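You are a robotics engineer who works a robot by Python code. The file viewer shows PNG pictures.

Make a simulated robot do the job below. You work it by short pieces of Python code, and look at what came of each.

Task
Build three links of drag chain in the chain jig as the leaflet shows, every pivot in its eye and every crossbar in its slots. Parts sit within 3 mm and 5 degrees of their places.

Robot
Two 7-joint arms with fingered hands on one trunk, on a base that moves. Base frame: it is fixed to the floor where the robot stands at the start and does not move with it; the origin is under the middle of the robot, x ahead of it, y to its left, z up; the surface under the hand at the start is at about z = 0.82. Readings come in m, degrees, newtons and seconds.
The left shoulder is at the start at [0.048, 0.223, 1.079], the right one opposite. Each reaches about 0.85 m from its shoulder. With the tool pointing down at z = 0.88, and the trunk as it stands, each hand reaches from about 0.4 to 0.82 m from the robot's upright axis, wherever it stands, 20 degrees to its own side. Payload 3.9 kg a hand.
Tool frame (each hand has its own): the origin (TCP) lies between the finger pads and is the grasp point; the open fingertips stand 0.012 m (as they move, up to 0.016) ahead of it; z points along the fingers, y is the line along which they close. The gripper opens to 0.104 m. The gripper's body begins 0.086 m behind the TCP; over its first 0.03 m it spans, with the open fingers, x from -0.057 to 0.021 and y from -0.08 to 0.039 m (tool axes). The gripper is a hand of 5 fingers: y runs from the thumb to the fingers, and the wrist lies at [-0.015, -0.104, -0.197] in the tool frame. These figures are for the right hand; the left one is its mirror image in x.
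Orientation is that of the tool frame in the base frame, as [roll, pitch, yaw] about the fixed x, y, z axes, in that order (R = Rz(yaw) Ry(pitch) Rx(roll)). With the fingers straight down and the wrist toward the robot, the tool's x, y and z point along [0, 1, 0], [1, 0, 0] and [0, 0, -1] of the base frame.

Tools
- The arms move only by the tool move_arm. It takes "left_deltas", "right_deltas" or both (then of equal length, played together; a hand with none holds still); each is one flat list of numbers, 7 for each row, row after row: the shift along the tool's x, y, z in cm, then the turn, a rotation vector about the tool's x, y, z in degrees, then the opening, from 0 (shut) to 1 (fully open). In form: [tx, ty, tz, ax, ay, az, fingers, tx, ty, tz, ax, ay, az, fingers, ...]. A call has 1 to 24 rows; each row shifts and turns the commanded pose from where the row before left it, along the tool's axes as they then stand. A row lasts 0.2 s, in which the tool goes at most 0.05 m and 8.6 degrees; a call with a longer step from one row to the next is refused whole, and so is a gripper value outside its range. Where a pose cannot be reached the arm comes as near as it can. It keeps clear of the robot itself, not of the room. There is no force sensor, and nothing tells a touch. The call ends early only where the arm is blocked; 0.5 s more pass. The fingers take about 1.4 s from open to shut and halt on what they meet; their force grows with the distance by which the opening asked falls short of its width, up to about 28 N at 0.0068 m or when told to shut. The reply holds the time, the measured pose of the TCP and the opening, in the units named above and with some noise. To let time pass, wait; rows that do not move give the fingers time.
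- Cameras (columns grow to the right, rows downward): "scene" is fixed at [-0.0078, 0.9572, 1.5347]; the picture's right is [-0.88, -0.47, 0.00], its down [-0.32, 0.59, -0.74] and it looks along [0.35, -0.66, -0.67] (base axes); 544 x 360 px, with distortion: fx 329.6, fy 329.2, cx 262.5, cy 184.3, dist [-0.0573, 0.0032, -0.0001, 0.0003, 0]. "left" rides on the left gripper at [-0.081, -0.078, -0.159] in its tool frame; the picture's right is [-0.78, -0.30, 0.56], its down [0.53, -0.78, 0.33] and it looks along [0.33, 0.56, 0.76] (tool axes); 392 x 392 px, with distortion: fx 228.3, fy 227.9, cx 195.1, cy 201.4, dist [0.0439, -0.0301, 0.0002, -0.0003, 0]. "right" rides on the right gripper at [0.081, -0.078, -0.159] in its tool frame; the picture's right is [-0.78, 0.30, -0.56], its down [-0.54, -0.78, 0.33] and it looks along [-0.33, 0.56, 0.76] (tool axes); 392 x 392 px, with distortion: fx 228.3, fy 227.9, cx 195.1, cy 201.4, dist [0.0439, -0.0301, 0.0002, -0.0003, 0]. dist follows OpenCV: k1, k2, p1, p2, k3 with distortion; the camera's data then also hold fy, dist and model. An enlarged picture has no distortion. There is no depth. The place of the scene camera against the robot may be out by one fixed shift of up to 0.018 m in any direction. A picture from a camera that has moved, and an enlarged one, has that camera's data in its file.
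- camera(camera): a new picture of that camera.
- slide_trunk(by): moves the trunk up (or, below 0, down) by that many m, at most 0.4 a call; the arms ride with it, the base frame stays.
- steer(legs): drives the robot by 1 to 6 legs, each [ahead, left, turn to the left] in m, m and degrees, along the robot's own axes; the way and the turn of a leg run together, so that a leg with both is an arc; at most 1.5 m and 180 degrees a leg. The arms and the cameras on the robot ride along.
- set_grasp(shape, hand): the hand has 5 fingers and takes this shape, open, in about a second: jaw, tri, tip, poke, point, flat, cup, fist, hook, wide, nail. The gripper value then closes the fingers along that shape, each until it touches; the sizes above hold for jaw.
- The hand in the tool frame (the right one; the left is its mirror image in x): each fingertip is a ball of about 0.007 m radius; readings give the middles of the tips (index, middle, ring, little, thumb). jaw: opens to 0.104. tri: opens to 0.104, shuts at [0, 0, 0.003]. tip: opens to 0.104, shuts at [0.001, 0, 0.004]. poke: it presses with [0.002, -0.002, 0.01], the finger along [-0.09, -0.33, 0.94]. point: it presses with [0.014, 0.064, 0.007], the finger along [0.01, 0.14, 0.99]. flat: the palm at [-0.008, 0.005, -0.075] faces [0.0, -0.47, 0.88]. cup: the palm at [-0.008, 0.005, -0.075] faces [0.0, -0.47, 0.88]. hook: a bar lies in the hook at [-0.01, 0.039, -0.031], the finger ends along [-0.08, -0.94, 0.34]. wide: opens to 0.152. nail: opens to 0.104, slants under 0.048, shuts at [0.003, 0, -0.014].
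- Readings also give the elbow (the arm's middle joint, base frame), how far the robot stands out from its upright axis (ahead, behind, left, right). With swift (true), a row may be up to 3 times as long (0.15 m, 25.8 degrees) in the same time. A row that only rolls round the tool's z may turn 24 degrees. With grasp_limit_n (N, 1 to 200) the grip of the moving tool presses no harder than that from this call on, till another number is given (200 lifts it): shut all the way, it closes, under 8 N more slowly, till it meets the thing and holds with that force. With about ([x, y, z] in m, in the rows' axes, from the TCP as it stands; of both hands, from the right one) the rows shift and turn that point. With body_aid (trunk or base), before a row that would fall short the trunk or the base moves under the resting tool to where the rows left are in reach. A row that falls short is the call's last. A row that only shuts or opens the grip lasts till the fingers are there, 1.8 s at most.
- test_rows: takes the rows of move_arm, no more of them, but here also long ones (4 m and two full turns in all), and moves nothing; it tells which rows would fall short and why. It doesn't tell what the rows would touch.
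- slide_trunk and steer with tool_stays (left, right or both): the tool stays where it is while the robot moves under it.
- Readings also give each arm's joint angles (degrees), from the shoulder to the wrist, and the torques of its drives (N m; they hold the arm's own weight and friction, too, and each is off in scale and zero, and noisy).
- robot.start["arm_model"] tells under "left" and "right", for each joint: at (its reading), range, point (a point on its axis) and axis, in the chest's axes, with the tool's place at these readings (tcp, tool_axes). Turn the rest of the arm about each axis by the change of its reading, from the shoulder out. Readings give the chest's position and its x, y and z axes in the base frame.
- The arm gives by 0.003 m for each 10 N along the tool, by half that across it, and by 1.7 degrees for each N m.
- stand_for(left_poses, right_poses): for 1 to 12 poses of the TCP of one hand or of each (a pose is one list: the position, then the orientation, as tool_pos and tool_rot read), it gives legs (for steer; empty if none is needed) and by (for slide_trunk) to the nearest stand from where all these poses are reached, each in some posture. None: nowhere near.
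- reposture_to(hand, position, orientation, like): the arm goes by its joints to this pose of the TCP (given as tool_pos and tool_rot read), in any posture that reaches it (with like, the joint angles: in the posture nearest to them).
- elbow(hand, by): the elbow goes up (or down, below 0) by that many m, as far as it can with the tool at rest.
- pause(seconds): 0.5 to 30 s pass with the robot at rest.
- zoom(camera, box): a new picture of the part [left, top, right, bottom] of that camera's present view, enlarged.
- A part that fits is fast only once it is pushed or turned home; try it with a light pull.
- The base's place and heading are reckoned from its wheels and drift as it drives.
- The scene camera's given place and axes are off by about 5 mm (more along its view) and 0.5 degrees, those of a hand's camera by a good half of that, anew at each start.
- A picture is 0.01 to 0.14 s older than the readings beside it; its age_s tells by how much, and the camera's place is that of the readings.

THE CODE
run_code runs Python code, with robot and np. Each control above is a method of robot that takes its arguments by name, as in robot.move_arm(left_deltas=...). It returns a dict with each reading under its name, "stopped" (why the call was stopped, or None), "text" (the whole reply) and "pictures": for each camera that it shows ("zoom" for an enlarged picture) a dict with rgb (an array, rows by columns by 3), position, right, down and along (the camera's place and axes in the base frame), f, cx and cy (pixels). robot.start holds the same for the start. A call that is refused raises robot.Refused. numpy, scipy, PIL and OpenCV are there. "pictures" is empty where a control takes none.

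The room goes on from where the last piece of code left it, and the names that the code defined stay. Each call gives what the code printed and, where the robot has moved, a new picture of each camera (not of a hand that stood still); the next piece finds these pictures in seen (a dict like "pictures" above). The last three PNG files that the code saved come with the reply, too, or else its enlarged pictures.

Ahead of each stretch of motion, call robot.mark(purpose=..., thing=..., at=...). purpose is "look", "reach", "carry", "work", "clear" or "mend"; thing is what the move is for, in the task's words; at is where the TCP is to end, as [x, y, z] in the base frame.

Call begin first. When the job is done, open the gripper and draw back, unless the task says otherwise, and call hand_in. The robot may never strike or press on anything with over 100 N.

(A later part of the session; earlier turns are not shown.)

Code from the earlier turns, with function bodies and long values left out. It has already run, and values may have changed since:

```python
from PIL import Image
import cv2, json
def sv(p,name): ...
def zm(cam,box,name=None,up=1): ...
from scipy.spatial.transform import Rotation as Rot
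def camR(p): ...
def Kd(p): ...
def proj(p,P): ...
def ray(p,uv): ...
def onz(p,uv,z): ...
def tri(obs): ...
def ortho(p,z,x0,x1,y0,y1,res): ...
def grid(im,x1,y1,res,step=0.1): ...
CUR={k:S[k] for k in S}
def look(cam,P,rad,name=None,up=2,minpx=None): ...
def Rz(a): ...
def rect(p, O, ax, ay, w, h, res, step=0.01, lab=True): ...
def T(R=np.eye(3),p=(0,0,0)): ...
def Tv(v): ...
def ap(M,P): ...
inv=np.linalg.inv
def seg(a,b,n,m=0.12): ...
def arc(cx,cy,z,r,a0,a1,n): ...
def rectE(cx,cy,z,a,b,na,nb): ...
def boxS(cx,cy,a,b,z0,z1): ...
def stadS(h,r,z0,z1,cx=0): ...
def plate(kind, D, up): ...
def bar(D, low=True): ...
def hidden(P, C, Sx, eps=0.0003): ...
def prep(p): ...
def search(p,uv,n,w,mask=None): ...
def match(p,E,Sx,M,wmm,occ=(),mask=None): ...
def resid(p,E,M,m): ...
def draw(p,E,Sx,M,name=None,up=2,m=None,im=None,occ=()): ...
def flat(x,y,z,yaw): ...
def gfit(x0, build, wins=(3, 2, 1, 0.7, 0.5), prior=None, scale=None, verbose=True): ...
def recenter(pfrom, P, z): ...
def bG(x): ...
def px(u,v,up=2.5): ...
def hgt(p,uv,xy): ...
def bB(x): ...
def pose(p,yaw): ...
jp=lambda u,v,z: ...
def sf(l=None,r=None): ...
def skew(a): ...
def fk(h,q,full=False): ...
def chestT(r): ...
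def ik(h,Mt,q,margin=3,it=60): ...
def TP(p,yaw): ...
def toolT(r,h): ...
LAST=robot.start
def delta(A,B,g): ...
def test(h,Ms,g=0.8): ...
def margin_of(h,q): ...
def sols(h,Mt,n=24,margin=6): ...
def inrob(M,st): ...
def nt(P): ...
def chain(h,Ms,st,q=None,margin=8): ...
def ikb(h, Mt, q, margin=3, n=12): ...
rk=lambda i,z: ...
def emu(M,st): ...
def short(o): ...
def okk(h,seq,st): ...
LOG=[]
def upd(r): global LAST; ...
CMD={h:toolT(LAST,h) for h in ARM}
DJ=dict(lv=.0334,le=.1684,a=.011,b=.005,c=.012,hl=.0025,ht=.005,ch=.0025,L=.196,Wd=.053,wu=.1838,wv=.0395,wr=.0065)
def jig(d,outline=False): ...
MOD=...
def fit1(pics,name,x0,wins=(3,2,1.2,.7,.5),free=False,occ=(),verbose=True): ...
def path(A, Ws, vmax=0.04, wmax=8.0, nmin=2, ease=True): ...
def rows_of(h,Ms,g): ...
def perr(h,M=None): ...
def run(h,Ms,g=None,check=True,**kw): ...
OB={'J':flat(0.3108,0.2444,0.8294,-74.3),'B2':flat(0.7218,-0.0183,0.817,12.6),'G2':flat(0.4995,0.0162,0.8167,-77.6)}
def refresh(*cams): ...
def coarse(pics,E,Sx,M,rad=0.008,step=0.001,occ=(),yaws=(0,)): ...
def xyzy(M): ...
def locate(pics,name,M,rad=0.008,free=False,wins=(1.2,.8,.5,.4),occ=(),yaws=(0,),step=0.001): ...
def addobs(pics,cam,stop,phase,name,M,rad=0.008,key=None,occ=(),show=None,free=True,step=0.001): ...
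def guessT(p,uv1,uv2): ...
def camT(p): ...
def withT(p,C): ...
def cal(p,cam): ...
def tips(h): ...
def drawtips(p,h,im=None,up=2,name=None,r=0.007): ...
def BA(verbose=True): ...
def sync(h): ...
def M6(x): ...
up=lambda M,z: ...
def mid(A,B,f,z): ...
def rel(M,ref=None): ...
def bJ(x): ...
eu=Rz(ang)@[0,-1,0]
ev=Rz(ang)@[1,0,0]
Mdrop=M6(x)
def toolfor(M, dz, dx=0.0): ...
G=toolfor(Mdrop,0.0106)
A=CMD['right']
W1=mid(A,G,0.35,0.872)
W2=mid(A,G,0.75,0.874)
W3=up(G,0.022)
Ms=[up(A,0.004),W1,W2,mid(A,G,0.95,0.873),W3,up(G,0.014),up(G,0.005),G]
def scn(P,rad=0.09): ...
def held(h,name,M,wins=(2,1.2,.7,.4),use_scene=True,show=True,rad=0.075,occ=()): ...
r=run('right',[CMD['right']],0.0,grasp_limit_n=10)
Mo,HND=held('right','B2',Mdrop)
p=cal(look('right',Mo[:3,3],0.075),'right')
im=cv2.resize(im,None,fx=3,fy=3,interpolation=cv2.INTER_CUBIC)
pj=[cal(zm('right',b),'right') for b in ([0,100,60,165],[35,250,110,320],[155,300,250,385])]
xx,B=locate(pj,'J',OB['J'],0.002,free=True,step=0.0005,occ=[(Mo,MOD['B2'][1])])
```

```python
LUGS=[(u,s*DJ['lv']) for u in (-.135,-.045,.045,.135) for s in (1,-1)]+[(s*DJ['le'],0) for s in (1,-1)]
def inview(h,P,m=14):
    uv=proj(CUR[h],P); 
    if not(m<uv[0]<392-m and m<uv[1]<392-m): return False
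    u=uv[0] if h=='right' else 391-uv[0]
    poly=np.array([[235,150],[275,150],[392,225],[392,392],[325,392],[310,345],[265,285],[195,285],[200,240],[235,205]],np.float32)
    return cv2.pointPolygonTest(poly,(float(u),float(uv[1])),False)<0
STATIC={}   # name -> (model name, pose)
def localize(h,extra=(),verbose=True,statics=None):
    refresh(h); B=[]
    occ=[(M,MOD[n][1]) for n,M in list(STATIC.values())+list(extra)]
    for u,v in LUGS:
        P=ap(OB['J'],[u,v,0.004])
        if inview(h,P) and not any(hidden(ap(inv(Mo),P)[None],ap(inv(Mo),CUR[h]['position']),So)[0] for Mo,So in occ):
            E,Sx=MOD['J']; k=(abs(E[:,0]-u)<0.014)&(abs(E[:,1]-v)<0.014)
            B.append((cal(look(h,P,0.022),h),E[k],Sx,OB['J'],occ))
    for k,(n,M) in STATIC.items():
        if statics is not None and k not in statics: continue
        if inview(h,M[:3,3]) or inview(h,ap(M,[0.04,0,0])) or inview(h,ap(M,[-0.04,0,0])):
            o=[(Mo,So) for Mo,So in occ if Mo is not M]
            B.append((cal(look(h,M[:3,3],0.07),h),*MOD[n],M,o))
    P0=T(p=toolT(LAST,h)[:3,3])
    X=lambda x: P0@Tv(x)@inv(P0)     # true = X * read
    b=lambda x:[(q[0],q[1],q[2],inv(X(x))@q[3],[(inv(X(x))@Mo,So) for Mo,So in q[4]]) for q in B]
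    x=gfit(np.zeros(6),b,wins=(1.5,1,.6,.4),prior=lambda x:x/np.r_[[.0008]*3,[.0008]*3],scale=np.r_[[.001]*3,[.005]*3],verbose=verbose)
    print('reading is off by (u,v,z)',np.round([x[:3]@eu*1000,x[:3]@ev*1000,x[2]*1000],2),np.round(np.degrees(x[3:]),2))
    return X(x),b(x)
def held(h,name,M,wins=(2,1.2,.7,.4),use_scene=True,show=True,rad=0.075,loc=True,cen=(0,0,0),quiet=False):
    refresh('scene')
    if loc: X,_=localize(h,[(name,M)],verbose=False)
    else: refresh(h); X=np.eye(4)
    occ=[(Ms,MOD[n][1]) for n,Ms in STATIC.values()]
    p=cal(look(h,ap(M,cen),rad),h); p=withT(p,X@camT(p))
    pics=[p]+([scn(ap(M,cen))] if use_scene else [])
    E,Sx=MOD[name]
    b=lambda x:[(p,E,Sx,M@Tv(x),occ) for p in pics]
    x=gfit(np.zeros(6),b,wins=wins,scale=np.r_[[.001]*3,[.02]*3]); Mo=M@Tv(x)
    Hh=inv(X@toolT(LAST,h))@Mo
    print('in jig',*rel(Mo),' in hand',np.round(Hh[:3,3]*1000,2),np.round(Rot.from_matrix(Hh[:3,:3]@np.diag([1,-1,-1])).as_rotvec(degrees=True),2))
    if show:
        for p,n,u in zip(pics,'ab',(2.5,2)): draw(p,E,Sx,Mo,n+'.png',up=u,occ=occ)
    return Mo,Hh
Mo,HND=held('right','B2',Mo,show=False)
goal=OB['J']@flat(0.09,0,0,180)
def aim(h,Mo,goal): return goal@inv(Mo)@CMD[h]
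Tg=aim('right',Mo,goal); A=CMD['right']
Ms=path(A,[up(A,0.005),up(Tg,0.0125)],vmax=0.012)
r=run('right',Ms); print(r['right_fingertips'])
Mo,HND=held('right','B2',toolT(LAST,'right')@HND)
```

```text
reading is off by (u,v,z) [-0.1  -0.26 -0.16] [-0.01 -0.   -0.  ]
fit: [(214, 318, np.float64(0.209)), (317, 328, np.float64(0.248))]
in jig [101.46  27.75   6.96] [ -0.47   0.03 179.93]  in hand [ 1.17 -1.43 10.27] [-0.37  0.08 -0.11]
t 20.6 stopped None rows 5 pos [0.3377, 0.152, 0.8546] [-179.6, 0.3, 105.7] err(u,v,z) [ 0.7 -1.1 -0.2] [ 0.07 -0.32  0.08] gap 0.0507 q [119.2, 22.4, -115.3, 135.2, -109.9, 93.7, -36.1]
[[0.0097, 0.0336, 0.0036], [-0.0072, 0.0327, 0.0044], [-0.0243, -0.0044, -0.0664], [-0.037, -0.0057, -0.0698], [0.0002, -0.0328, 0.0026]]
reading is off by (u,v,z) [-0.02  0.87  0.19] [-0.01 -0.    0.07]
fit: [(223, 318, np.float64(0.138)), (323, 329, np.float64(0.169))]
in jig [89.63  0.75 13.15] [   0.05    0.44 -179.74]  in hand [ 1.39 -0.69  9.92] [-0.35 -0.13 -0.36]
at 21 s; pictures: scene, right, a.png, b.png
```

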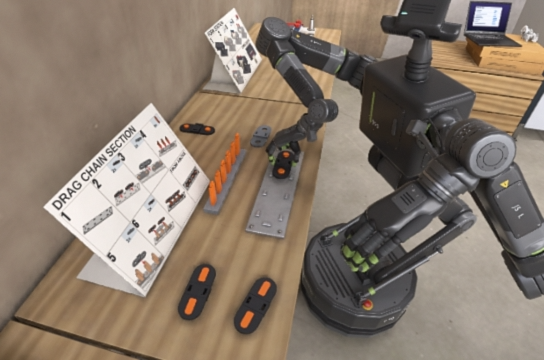

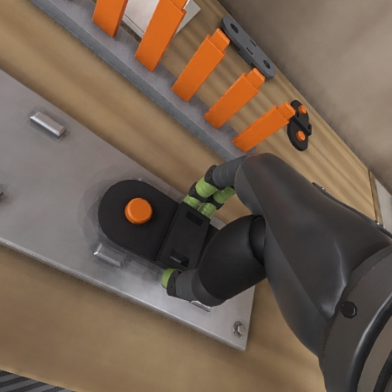

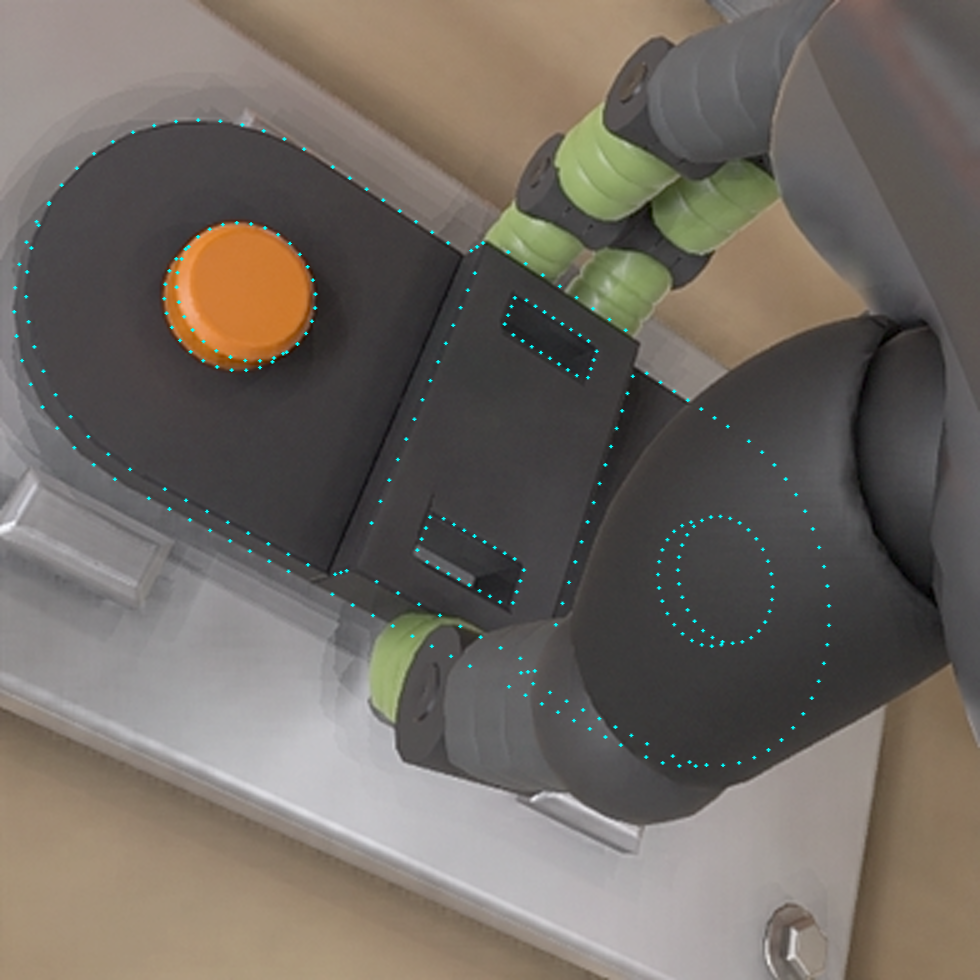

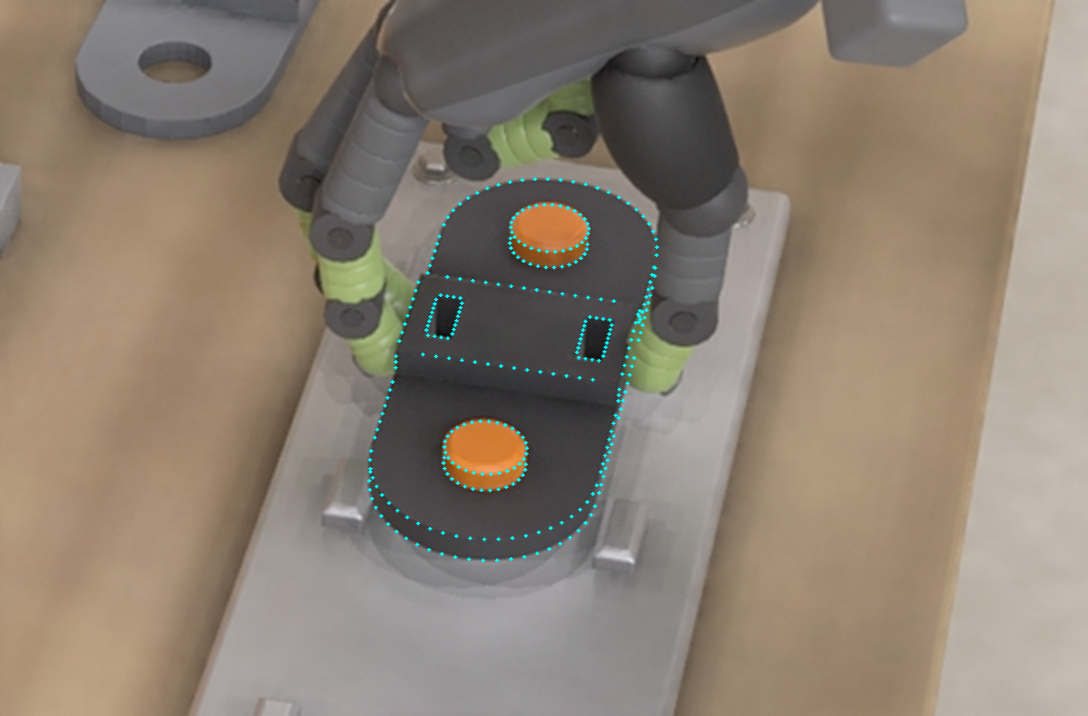

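```python
robot.mark(purpose='carry',thing='first black plate with pivots up',at=[float(v) for v in Tg[:3,3]])
Tg=aim('right',Mo,goal@T(p=[0,0,0.0003])); A=CMD['right']
Ms=[up(Tg,0.010),up(Tg,0.006),up(Tg,0.0025),Tg]
r=run('right',Ms); print(r['right_fingertips'])
Mo,HND=held('right','B2',toolT(LAST,'right')@HND)
```

```text
t 21.7 stopped None rows 4 pos [0.3393, 0.1535, 0.8432] [-179.7, -0.2, 105.6] err(u,v,z) [-0.8  1.6  1.3] [ 0.12 -0.27  0.24] gap 0.0508 q [118.2, 21.8, -117.2, 135.1, -112.1, 92.6, -34.8]
[[0.0088, 0.0316, 0.0036], [-0.0092, 0.0331, 0.0033], [-0.0243, -0.0044, -0.0664], [-0.037, -0.0057, -0.0698], [0.0003, -0.0341, 0.0034]]
reading is off by (u,v,z) [0.83 0.76 0.27] [ 0.02 -0.78  0.09]
fit: [(215, 318, np.float64(0.151)), (327, 329, np.float64(0.151))]
in jig [89.63  0.31  2.37] [  -0.45    0.43 -179.96]  in hand [ 1.17 -3.11  9.36] [ 0.01 -0.44 -0.23]
at 22 s; pictures: scene, right, a.png, b.png
```

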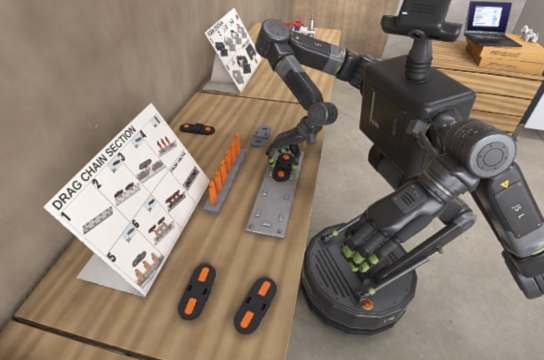

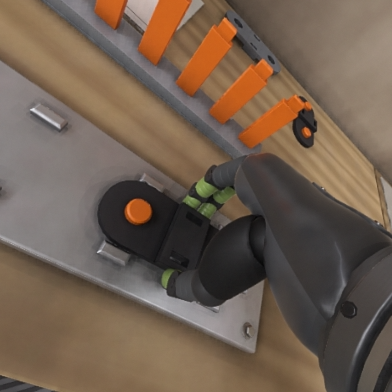

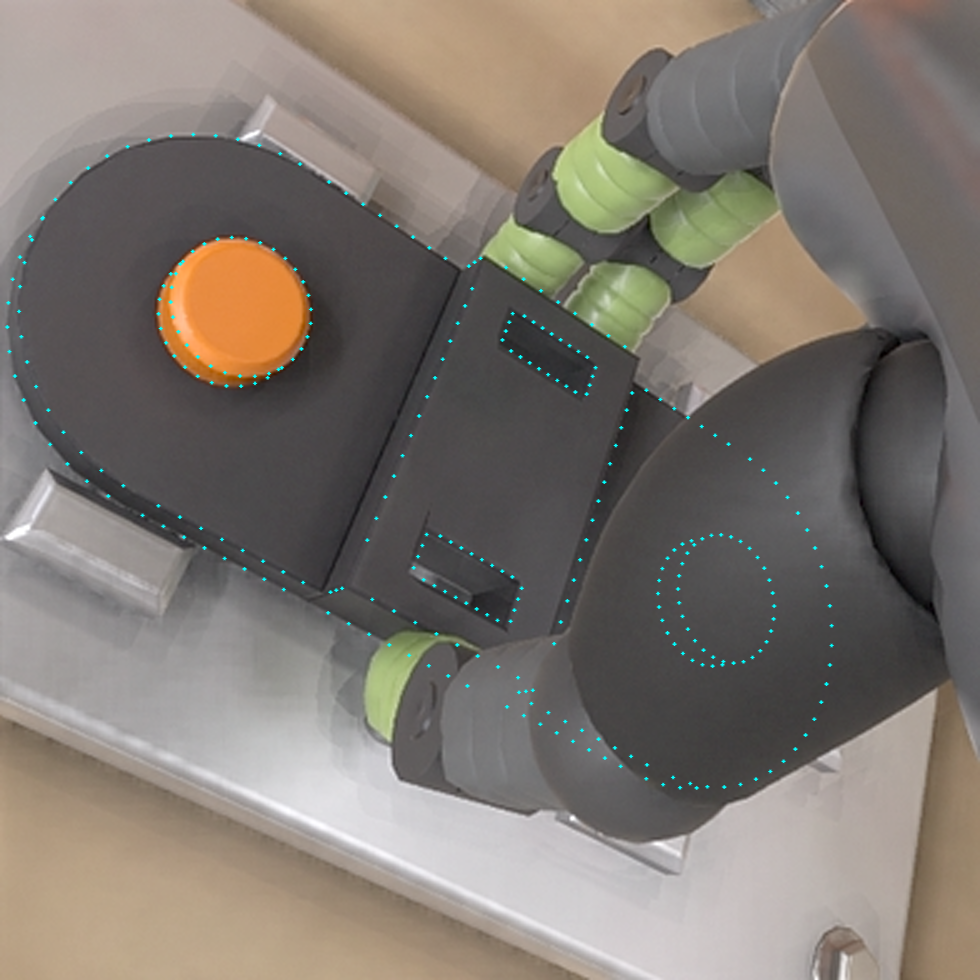

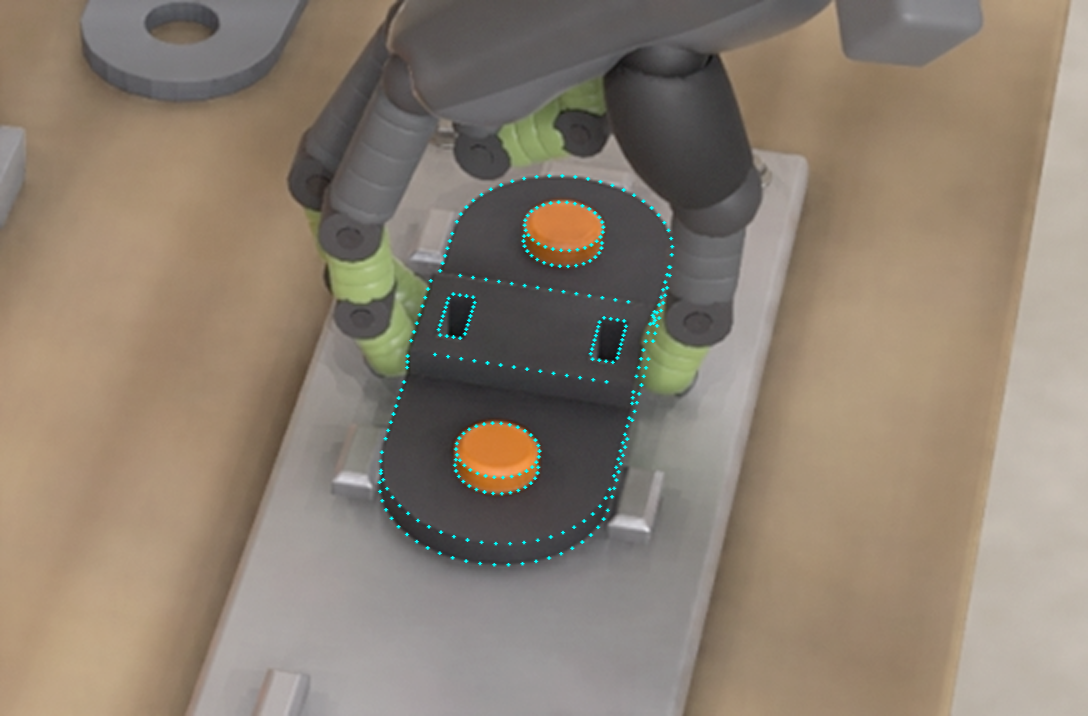

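```python
def soft(v,n=400): return np.tile(np.asarray(v)/np.sqrt(n),n)
def localize(h,extra=(),verbose=True,statics=None):
    refresh(h); B=[]
    occ=[(M,MOD[n][1]) for n,M in list(STATIC.values())+list(extra)]
    for u,v in LUGS:
        P=ap(OB['J'],[u,v,0.004])
        if inview(h,P) and not any(hidden(ap(inv(Mo),P)[None],ap(inv(Mo),CUR[h]['position']),So)[0] for Mo,So in occ):
            E,Sx=MOD['J']; k=(abs(E[:,0]-u)<0.014)&(abs(E[:,1]-v)<0.014)
            B.append((cal(look(h,P,0.022),h),E[k],Sx,OB['J'],occ))
    for k,(n,M) in STATIC.items():
        if statics is not None and k not in statics: continue
        if inview(h,M[:3,3]) or inview(h,ap(M,[0.04,0,0])) or inview(h,ap(M,[-0.04,0,0])):
            o=[(Mo,So) for Mo,So in occ if Mo is not M]
            B.append((cal(look(h,M[:3,3],0.07),h),*MOD[n],M,o))
    P0=T(p=toolT(LAST,h)[:3,3])
    X=lambda x: P0@Tv(x)@inv(P0)     # true = X * read
    b=lambda x:[(q[0],q[1],q[2],inv(X(x))@q[3],[(inv(X(x))@Mo,So) for Mo,So in q[4]]) for q in B]
    x=gfit(np.zeros(6),b,wins=(1.5,1,.6,.4),prior=lambda x:soft(x/np.r_[[.0004]*3,[.0003]*3]),scale=np.r_[[.001]*3,[.005]*3],verbose=verbose)
    print('reading is off by (u,v,z)',np.round([x[:3]@eu*1000,x[:3]@ev*1000,x[2]*1000],2),np.round(np.degrees(x[3:]),2))
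    return X(x),b(x)
def sh(M,u=0,v=0,z=0): return T(p=eu*u/1000+ev*v/1000+np.array([0,0,z/1000]))@M
A=CMD['right']
r=run('right',[sh(A,0.4,-0.6,-1.8),sh(A,0.6,-0.9,-3.3)]); print(r['right_fingertips'])
Mo,HND=held('right','B2',sh(Mo,0,0,-2))
```

```text
t 22.3 stopped None rows 2 pos [0.3394, 0.1535, 0.8431] [-179.8, -0.4, 105.5] err(u,v,z) [-1.3  2.6  4.5] [ 0.23 -0.07  0.14] gap 0.0508 q [118.1, 21.8, -117.2, 135.1, -112.4, 92.7, -34.6]
[[0.0088, 0.0316, 0.0036], [-0.0092, 0.0331, 0.0033], [-0.0243, -0.0044, -0.0664], [-0.037, -0.0057, -0.0698], [0.0003, -0.0341, 0.0034]]
reading is off by (u,v,z) [ 0.08  0.08 -0.42] [ 0.  0. -0.]
fit: [(149, 318, np.float64(0.336)), (322, 329, np.float64(0.132))]
in jig [88.72  0.24  2.91] [ -0.83   0.38 179.96]  in hand [ 1.3  -2.5   8.08] [-1.03 -0.78 -0.34]
at 22 s; pictures: scene, a.png, b.png
```

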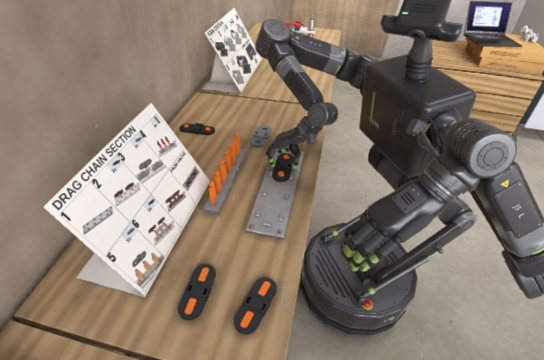

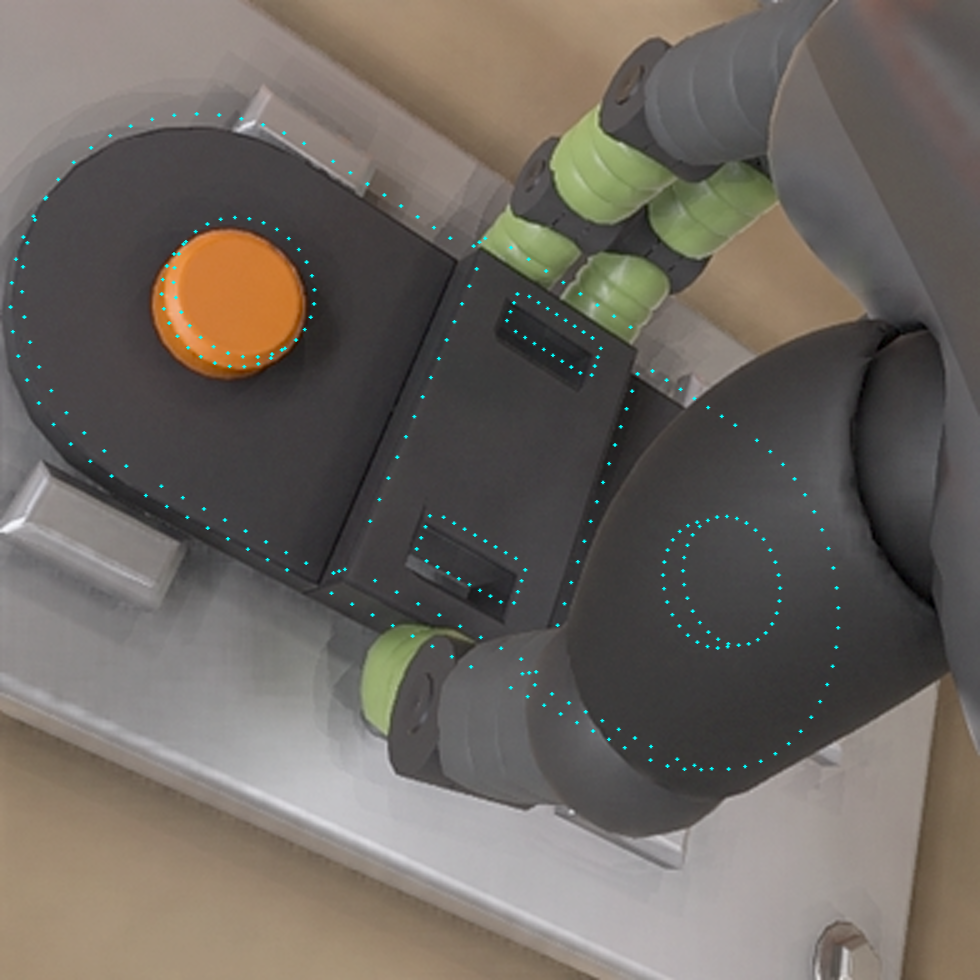

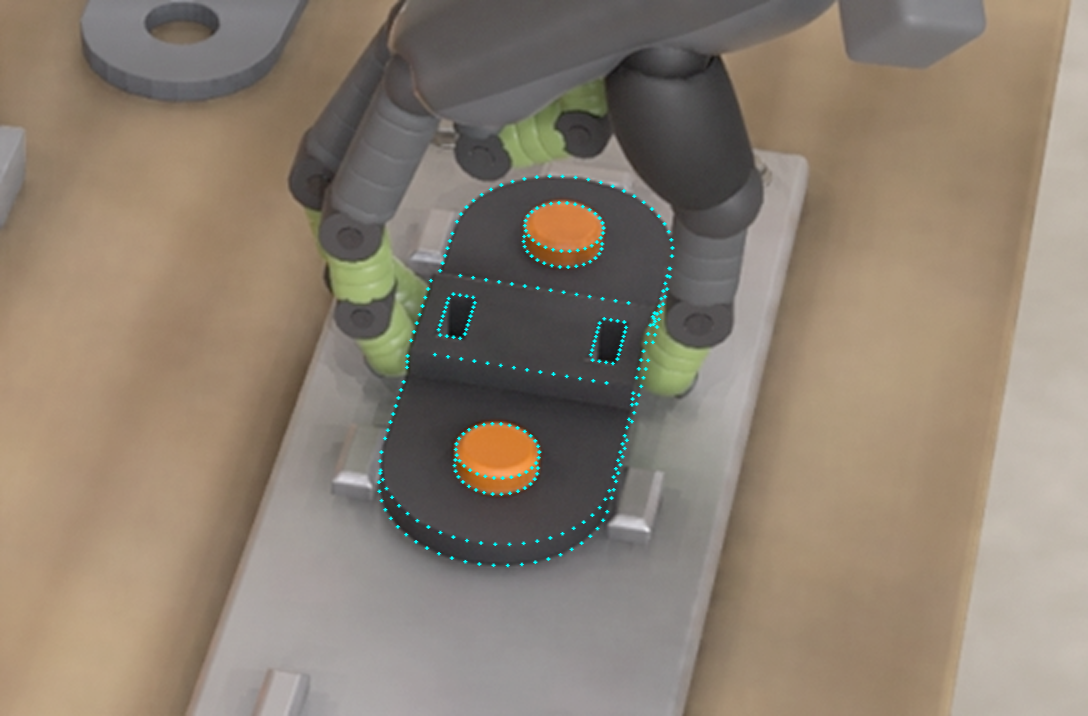

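```python
STATIC['G1']=('G1',OB['G1']); STATIC['B1']=('B1',OB['B1'])
def localize(h,extra=(),verbose=True,statics=None,sp=.001,sr=.002,wins=(3,2,1.2,.7,.4)):
    refresh(h); B=[]
    occ=[(M,MOD[n][1]) for n,M in list(STATIC.values())+list(extra)]
    for u,v in LUGS:
        P=ap(OB['J'],[u,v,0.004])
        if inview(h,P) and not any(hidden(ap(inv(Mo),P)[None],ap(inv(Mo),CUR[h]['position']),So)[0] for Mo,So in occ):
            E,Sx=MOD['J']; k=(abs(E[:,0]-u)<0.014)&(abs(E[:,1]-v)<0.014)
            B.append((cal(look(h,P,0.022),h),E[k],Sx,OB['J'],occ))
    for k,(n,M) in STATIC.items():
        if statics is not None and k not in statics: continue
        if inview(h,M[:3,3]) or inview(h,ap(M,[0.04,0,0])) or inview(h,ap(M,[-0.04,0,0])):
            o=[(Mo,So) for Mo,So in occ if Mo is not M]
            B.append((cal(look(h,M[:3,3],0.07),h),*MOD[n],M,o))
    P0=T(p=toolT(LAST,h)[:3,3])
    X=lambda x: P0@Tv(x)@inv(P0)     # true = X * read
    b=lambda x:[(q[0],q[1],q[2],inv(X(x))@q[3],[(inv(X(x))@Mo,So) for Mo,So in q[4]]) for q in B]
    x=gfit(np.zeros(6),b,wins=wins,prior=lambda x:soft(x/np.r_[[sp]*3,[sr]*3],50),scale=np.r_[[.001]*3,[.005]*3],verbose=verbose)
    print('reading is off by (u,v,z)',np.round([x[:3]@eu*1000,x[:3]@ev*1000,x[2]*1000],2),np.round(np.degrees([x[3:]@eu,x[3:]@ev,x[5]]),2))
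    return X(x),b(x)
X,B=localize('right',[('B2',Mo)],sp=.003,sr=.01)
Image.fromarray(np.hstack([draw(*b[:4],up=1) for b in B])).save('c.png')
p=cal(look('right',Mo[:3,3],0.075),'right'); p=withT(p,X@camT(p))
x,B=fit1([p],'B2',np.r_[xyzy(Mo),0,0],wins=(3,2,1.2,.7,.4),free=True); print(rel(M6(x))); draw(*B[0][:4],'a.png',2.5)
print(LAST['right_joint torques'],[l['right_joint torques'] for l in LOG[-4:]])
```

```text
fit: [(33, 33, np.float64(0.063)), (16, 17, np.float64(0.083)), (30, 33, np.float64(0.072)), (19, 33, np.float64(0.268)), (253, 269, np.float64(0.121)), (283, 324, np.float64(0.117))]
reading is off by (u,v,z) [1.   1.73 0.21] [-0.01 -0.08 -0.04]
fit: [(218, 318, np.float64(0.134))]
(array([89.58,  0.46,  1.65]), array([  -0.39,    0.15, -179.96]))
[8.49, 1.76, 1.19, 1.17, 0.42, -0.18, 0.25] [[12.56, 1.56, 4.32, 0.26, -0.42, 0.74, 0.32], [12.42, 2.06, 4.59, 0.18, -0.38, 0.93, 0.34], [11.44, 1.55, 2.92, 0.28, -0.37, 0.6, 0.32], [8.49, 1.76, 1.19, 1.17, 0.42, -0.18, 0.25]]
at 22 s; pictures: a.png
```

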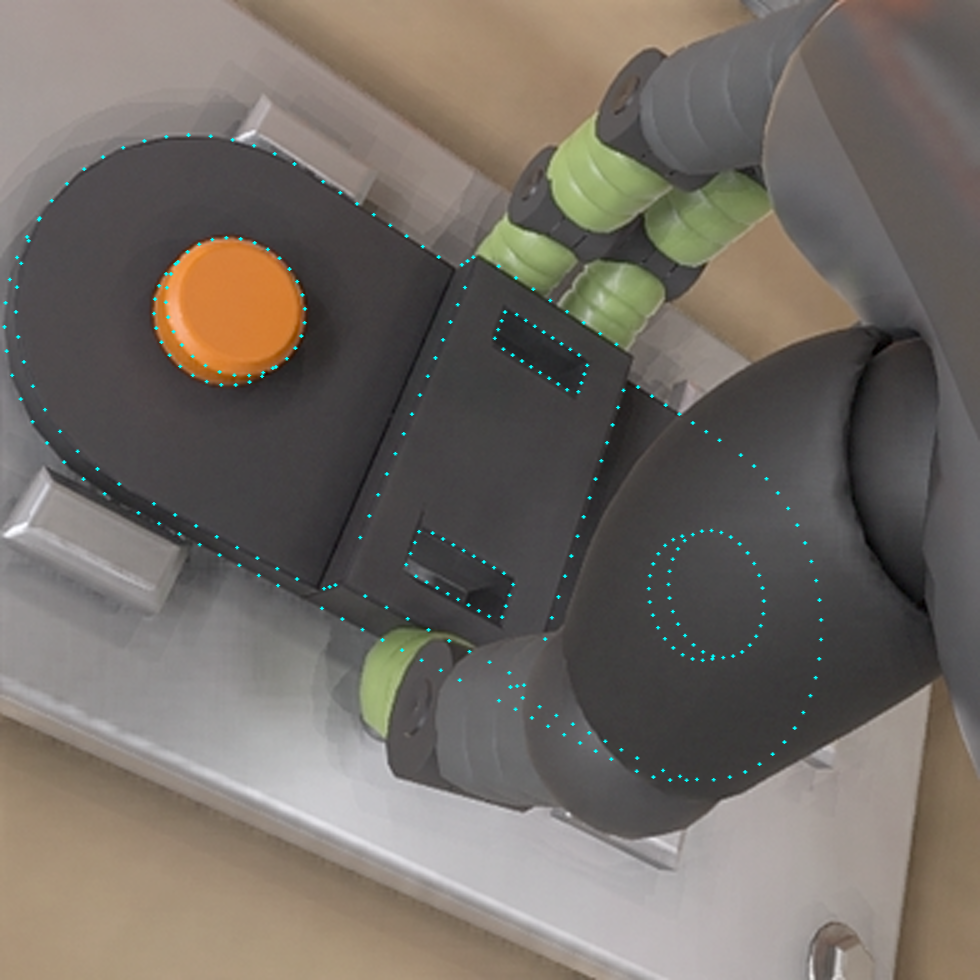

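```python
robot.mark(purpose='clear',thing='first black plate with pivots up',at=[float(v) for v in sh(CMD['right'],0,0,25)[:3,3]])
A=CMD['right']
r=run('right',[sh(A,0,0,2.5),sh(A,0,0,3),sh(A,0,0,3),sh(A,0,0,3),sh(A,0,0,12),sh(A,0,0,28)],[0,0.6,0.66,0.68,0.7,0.7],grasp_limit_n=10); print(r['right_fingertips'])
refresh('right','scene')
X,B=localize('right',[('B2',goal)],sp=.003,sr=.003)
p=cal(look('right',goal[:3,3],0.075),'right'); p=withT(p,X@camT(p)); ps=scn(goal[:3,3])
for pp in ([p],[ps],[p,ps]):
    x,B=fit1(pp,'B2',np.r_[xyzy(goal),0,0],wins=(2,1.2,.7,.4),free=True); print(rel(M6(x)))
draw(*B[0][:4],'a.png',2.5); draw(*B[1][:4],'b.png',2);
```

```text
t 24.8 stopped None rows 6 pos [0.3383, 0.1504, 0.8689] [-179.7, -0.1, 105.6] err(u,v,z) [1.4 0.7 2.3] [ 0.12 -0.37  0.24] gap 0.0732 q [121.2, 23.2, -114.1, 135.9, -107.8, 93.5, -36.9]
[[0.0078, 0.0428, 0.0034], [-0.0089, 0.044, 0.0038], [-0.0245, -0.0068, -0.0553], [-0.0355, -0.0065, -0.0632], [0.0001, -0.0452, 0.0026]]
fit: [(33, 33, np.float64(0.075)), (23, 26, np.float64(0.069)), (30, 33, np.float64(0.051)), (4, 33, np.float64(0.046)), (266, 268, np.float64(0.114)), (324, 324, np.float64(0.103))]
reading is off by (u,v,z) [ 1.08  0.34 -0.55] [ 0.   -0.01  0.04]
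fit: [(241, 319, np.float64(0.119))]
(array([89.89, -0.74,  0.59]), array([  -0.01,   -0.22, -179.99]))
fit: [(329, 329, np.float64(0.115))]
(array([88.41, -1.07,  2.37]), array([  -0.37,   -0.16, -179.98]))
fit: [(238, 319, np.float64(0.131)), (329, 329, np.float64(0.122))]
(array([89.85, -0.93,  1.15]), array([  -0.06,   -0.09, -180.  ]))
at 25 s; pictures: scene, right, a.png, b.png
```

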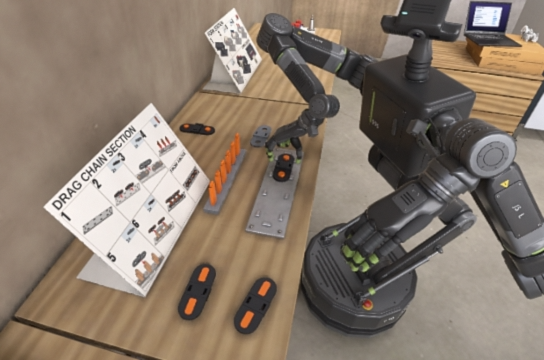

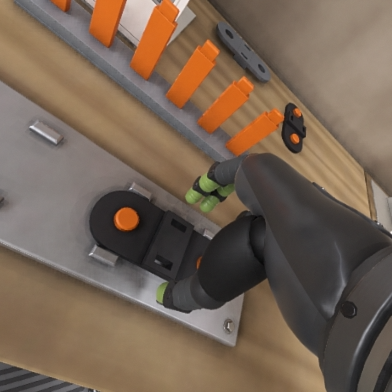

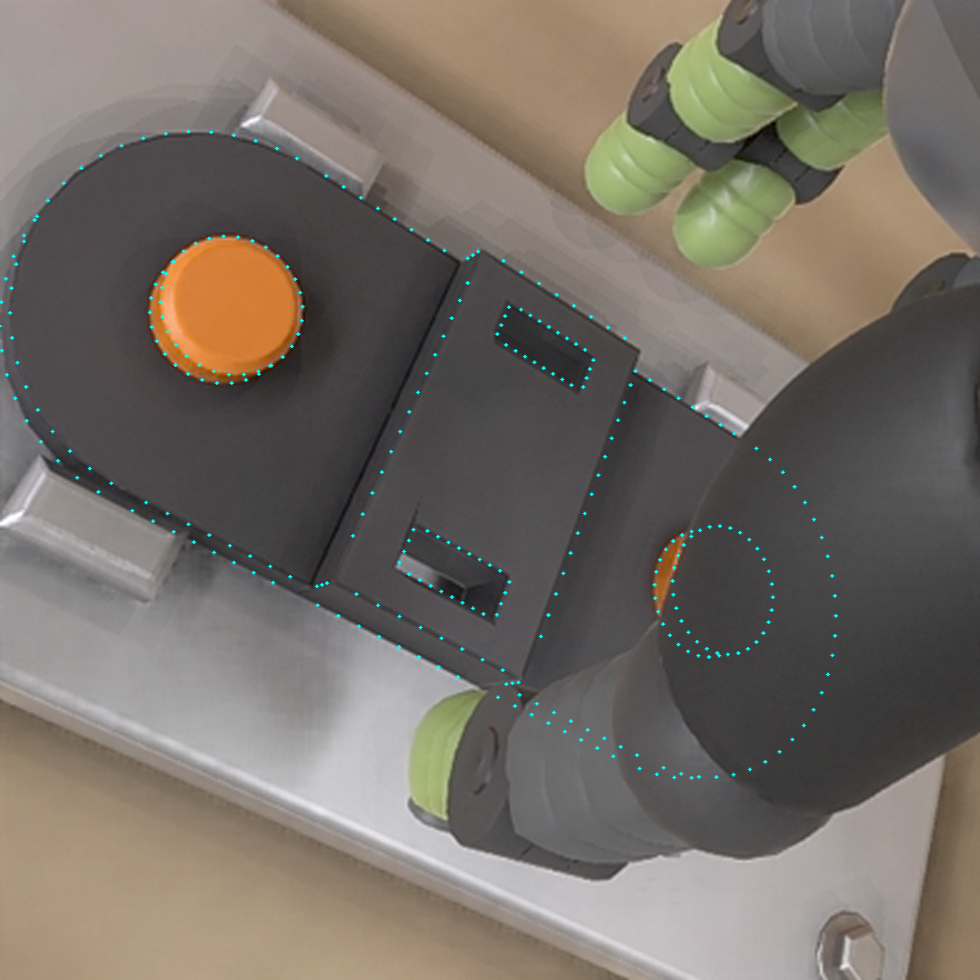

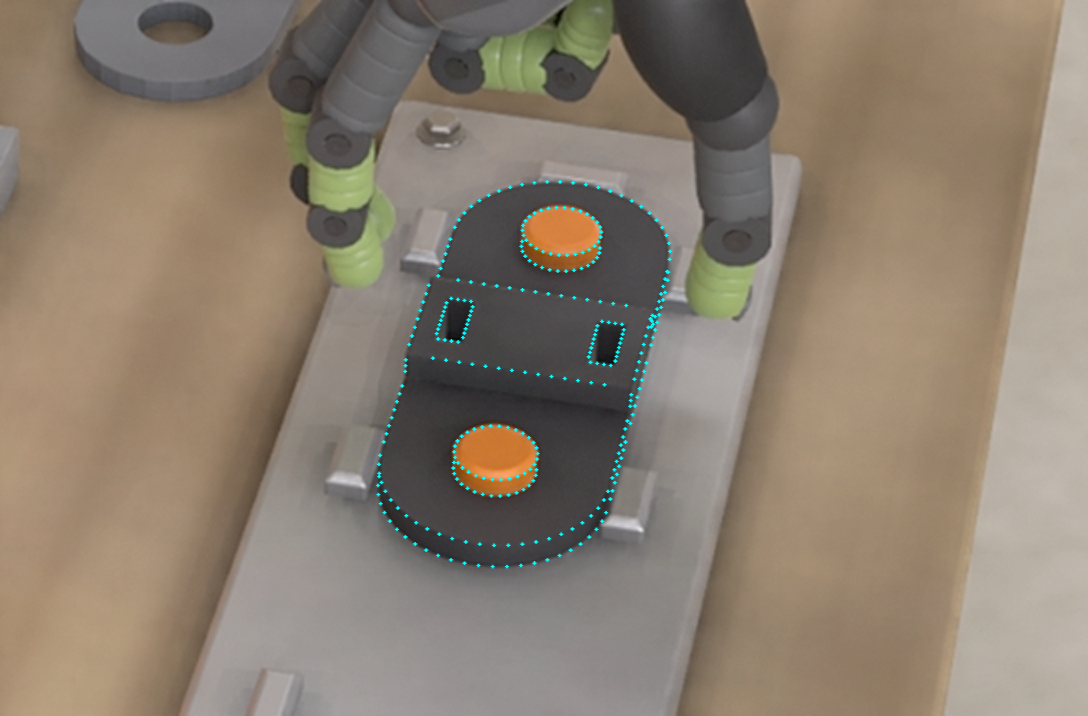

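```python
ZN=0.0006
STATIC['B2']=('B2',OB['J']@flat(0.0899,-0.0007,ZN,180))
G=toolfor(OB['B1'],0.0)
G[2,3]=0.8322
robot.mark(purpose='reach',thing='second black plate with pivots up',at=[float(v) for v in G[:3,3]])
sync('right'); A=CMD['right']
Ms=path(A,[mid(A,G,0.1,0.925),mid(A,G,0.45,0.965),mid(A,G,0.88,0.915),up(G,0.03)],vmax=0.04)
r=run('right',Ms,0.72)
def find(h,name,M,use_scene=False,show='a.png',rad=0.004):
    refresh(h); p=cal(look(h,M[:3,3],0.08),h)
    x,B=locate([p],name,M,rad,free=True,step=0.0008); draw(*B[0][:4],show,2.5); Mo=M6(x); print('vs expected',rel(Mo,M)); return Mo
Mo=find('right','B1',OB['B1'])
```

```text
t 28.5 stopped None rows 14 pos [0.7427, 0.093, 0.8534] [-179.8, 0.0, 16.4] err(u,v,z) [ 1.5 -2.  -8.8] [-0.    0.2  -0.04] gap 0.0749 q [105.8, 28.3, -121.8, 39.9, -92.4, 101.3, -52.3]
fit: [(243, 320, np.float64(0.109))]
B1 [ 0.7445  0.0947  0.8213 16.3648 -0.0052 -0.0051]
vs expected (array([ 0.15, -0.28,  1.07]), array([-0.3 , -0.29, -0.08]))
at 28 s; pictures: scene, right, a.png
```

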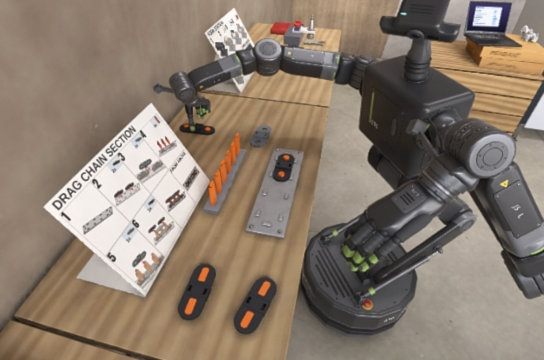

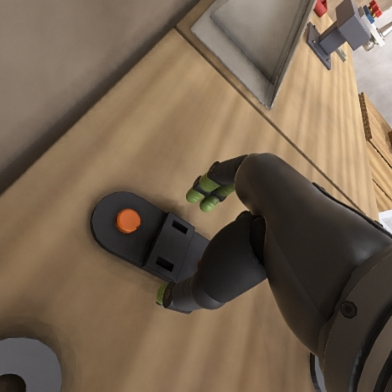

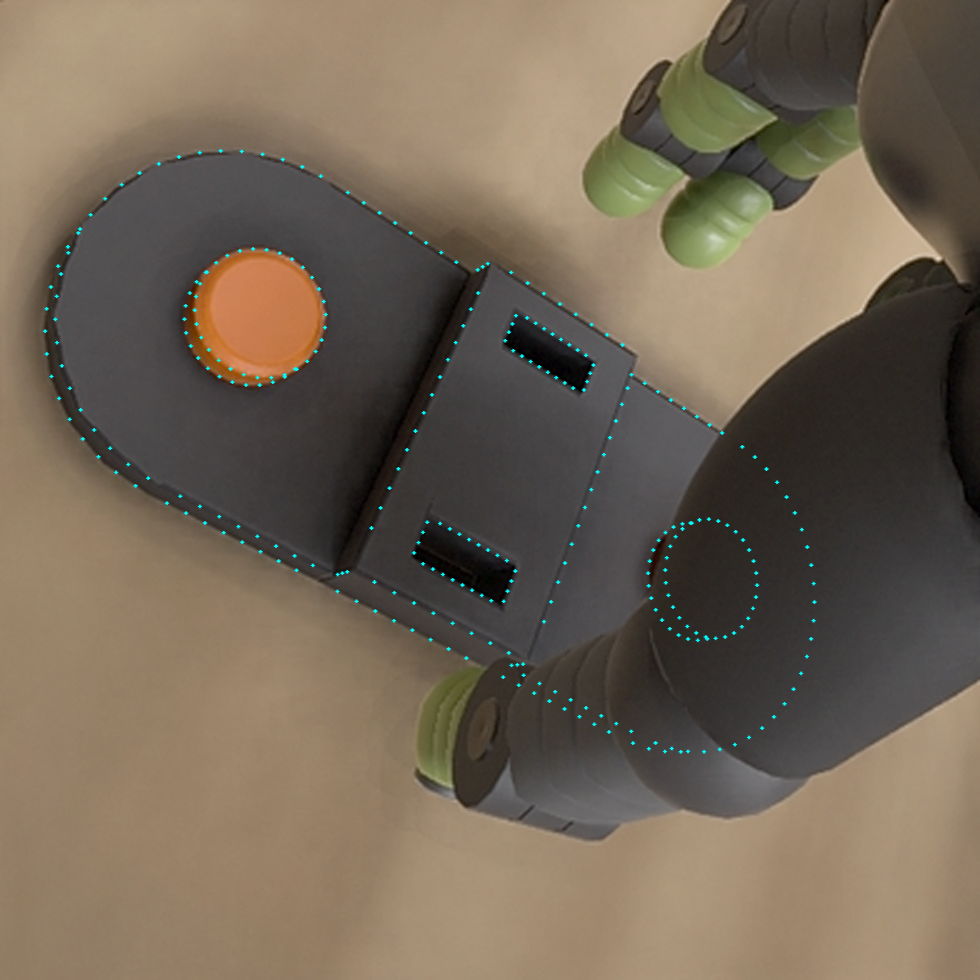

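```python
for l in LOG: print(l['t'],l['chest position'],l['chest axes'][2],l['trunk travel left (down, up)'],l['robot x, y, heading'],l['left_tool_pos'],l['right_joint torques'])
print(LAST['text'])
```

```text
0.9 [0.0103, 0.0003, 1.0837] [0.1324, 0.0016, 0.9912] [-0.2, 0.191] [0.002, 0.002, -0.1] [0.4134, 0.4151, 1.0713] [14.12, 1.8, 5.44, -1.32, -0.7, 0.11, 0.32]
3.5 [0.0138, -0.0402, 1.0841] [0.0891, 0.0985, 0.9911] [-0.2, 0.191] [0.0052, -0.0494, 47.3] [-0.0146, 0.5356, 1.0701] [13.9, 2.43, 5.58, -0.72, -0.6, 0.11, 0.33]
8.2 [0.0145, -0.0421, 1.0832] [0.0901, 0.0976, 0.9911] [-0.2, 0.191] [0.0052, -0.0493, 47.3] [-0.0146, 0.5356, 1.0715] [15.24, -1.21, 4.21, -0.89, -0.47, 0.78, 0.3]
9.5 [0.0146, -0.0421, 1.0832] [0.0902, 0.0977, 0.9911] [-0.2, 0.191] [0.0052, -0.0493, 47.3] [-0.0144, 0.5356, 1.0715] [14.86, -0.89, 4.03, -0.87, -0.4, 0.69, 0.3]
11.0 [0.0147, -0.042, 1.0832] [0.0903, 0.0977, 0.9911] [-0.2, 0.191] [0.0052, -0.0493, 47.3] [-0.0144, 0.5357, 1.0714] [14.97, -0.84, 4.2, -0.96, -0.46, 0.78, 0.38]
15.6 [0.0142, -0.0395, 1.0803] [0.09, 0.0994, 0.991] [-0.2, 0.191] [0.0052, -0.0493, 47.3] [-0.0147, 0.5356, 1.0704] [12.86, 2.49, 3.87, 0.29, -0.37, 0.78, 0.28]
17.7 [0.0143, -0.0396, 1.0803] [0.09, 0.0993, 0.991] [-0.2, 0.191] [0.0052, -0.0493, 47.3] [-0.0147, 0.5356, 1.0705] [12.45, 1.28, 4.07, 0.6, -0.53, 0.8, 0.37]
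19.3 [0.0144, -0.0396, 1.0803] [0.0901, 0.0994, 0.991] [-0.2, 0.191] [0.0052, -0.0493, 47.3] [-0.0147, 0.5357, 1.0704] [12.56, 1.56, 4.32, 0.26, -0.42, 0.74, 0.32]
20.6 [0.0141, -0.0394, 1.0803] [0.0899, 0.0995, 0.991] [-0.2, 0.191] [0.0052, -0.0493, 47.3] [-0.0148, 0.5357, 1.0703] [12.42, 2.06, 4.59, 0.18, -0.38, 0.93, 0.34]
21.7 [0.0137, -0.0399, 1.0807] [0.0892, 0.0987, 0.9911] [-0.2, 0.191] [0.0052, -0.0493, 47.3] [-0.0151, 0.5353, 1.0706] [11.44, 1.55, 2.92, 0.28, -0.37, 0.6, 0.32]
22.3 [0.0119, -0.0416, 1.0815] [0.089, 0.0985, 0.9912] [-0.2, 0.191] [0.0052, -0.0494, 47.3] [-0.0169, 0.5354, 1.0712] [8.49, 1.76, 1.19, 1.17, 0.42, -0.18, 0.25]
24.8 [0.0124, -0.0411, 1.0813] [0.0896, 0.0991, 0.991] [-0.2, 0.191] [0.0052, -0.0493, 47.3] [-0.0166, 0.5359, 1.0711] [12.64, 2.39, 4.0, 0.06, -0.29, 0.75, 0.3]
28.5 [0.0149, -0.0399, 1.0817] [0.0919, 0.1003, 0.9907] [-0.2, 0.191] [0.0052, -0.0494, 47.3] [-0.0159, 0.5354, 1.0714] [19.55, 1.43, 1.88, -1.32, -0.55, 0.63, 0.33]
t: 28.5
left_tool_pos: [-0.0159, 0.5354, 1.0714]
left_tool_rot: [-179.9, 0.1, 137.2]
left_finger_gap: 0.1037
left_shape: jaw
left_fingertips: [[-0.0061, 0.0576, 0.002], [0.0108, 0.059, 0.0033], [0.0282, 0.0607, -0.0003], [0.0429, 0.0572, -0.0195], [-0.0001, -0.059, 0.002]]
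left_joint angles: [65.4, 74.5, -10.4, 112.6, 80.5, -105.5, 25.6]
left_joint torques: [8.25, 5.4, 5.0, -0.44, -0.33, 0.64, 0.0]
left_elbow: [-0.2935, 0.4182, 1.0468]
right_tool_pos: [0.7427, 0.093, 0.8534]
right_tool_rot: [-179.8, 0.0, 16.4]
right_finger_gap: 0.0749
right_shape: tri
right_fingertips: [[0.0081, 0.0444, 0.0045], [-0.0089, 0.044, 0.0038], [-0.0245, -0.0068, -0.0553], [-0.0358, -0.0078, -0.0621], [-0.0014, -0.0453, 0.0024]]
right_joint angles: [105.8, 28.3, -121.8, 39.9, -92.4, 101.3, -52.3]
right_joint torques: [19.55, 1.43, 1.88, -1.32, -0.55, 0.63, 0.33]
right_elbow: [0.5091, -0.0438, 1.1073]
right joints allow a turn about the tool's z of: [10.0, -120.0]
trunk travel left (down, up): [-0.2, 0.191]
robot x, y, heading: [0.0052, -0.0494, 47.3]
stands out: [0.696, 0.415, 0.612, 0.504]
chest position: [0.0149, -0.0399, 1.0817]
chest axes: [[0.6732, 0.7268, -0.1361], [-0.7337, 0.6795, -0.0007], [0.0919, 0.1003, 0.9907]]
at 28 s; pictures: none, as the robot has not moved
```

```python
def tocmd(h,G): return G@inv(toolT(LAST,h))@CMD[h]
G=toolfor(Mo,0.0); G[2,3]=0.8326
Gc=tocmd('right',G)
r=run('right',[up(Gc,0.014),up(Gc,0.006),up(Gc,0.001),Gc],0.68); print(toolT(LAST,'right')[:3,3]-G[:3,3],r['right_joint torques'])
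```

```text
t 29.7 stopped None rows 4 pos [0.7453, 0.095, 0.8371] [-179.8, 0.0, 16.4] err(u,v,z) [ 1.5 -1.1 -4.3] [-0.    0.4  -0.01] gap 0.0717 q [103.2, 26.8, -121.6, 36.6, -92.5, 99.6, -53.0]
[0.0008 0.0003 0.0045] [19.59, 2.11, 1.58, -1.07, -0.58, 0.52, 0.35]
at 30 s; pictures: scene, right
```

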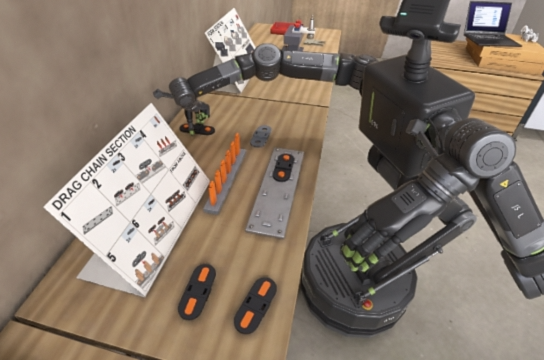

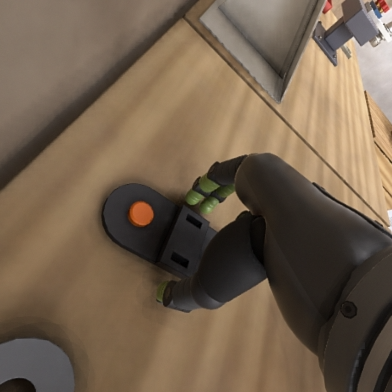

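```python
Rfix=Rot.from_rotvec(np.radians(-0.06*eu+0.33*ev)).as_matrix()
CMD['right']=T(Rfix@CMD['right'][:3,:3],toolT(LAST,'right')[:3,3])
Gc=T(G[:3,:3],G[:3,3])
r=run('right',[Gc,Gc,Gc],[0.68,0.68,0.0],grasp_limit_n=10); print(r['right_fingertips'],r['right_joint torques'])
del STATIC['B1']
Mo,HND=held('right','B1',Mo,loc=False,use_scene=False)
```

```text
t 31.6 stopped None rows 3 pos [0.7429, 0.095, 0.8339] [-179.8, 0.0, 16.4] err(u,v,z) [-0.7 -1.4  1.3] [-0.    0.2   0.03] gap 0.0509 q [103.0, 27.2, -121.6, 37.4, -92.5, 99.3, -52.4]
[[0.0099, 0.0312, 0.004], [-0.0086, 0.03, 0.0047], [-0.0251, -0.0076, -0.0583], [-0.0349, -0.0077, -0.064], [-0.0003, -0.0354, 0.0032]] [18.97, 1.38, 1.9, -1.33, -0.55, 0.64, 0.29]
fit: [(192, 319, np.float64(0.255))]
in jig [257.14 377.28  -8.12] [-5.31 -3.28 92.97]  in hand [ 2.49  0.54 10.3 ] [-5.43  3.39 -2.3 ]
at 32 s; pictures: scene, right, a.png
```

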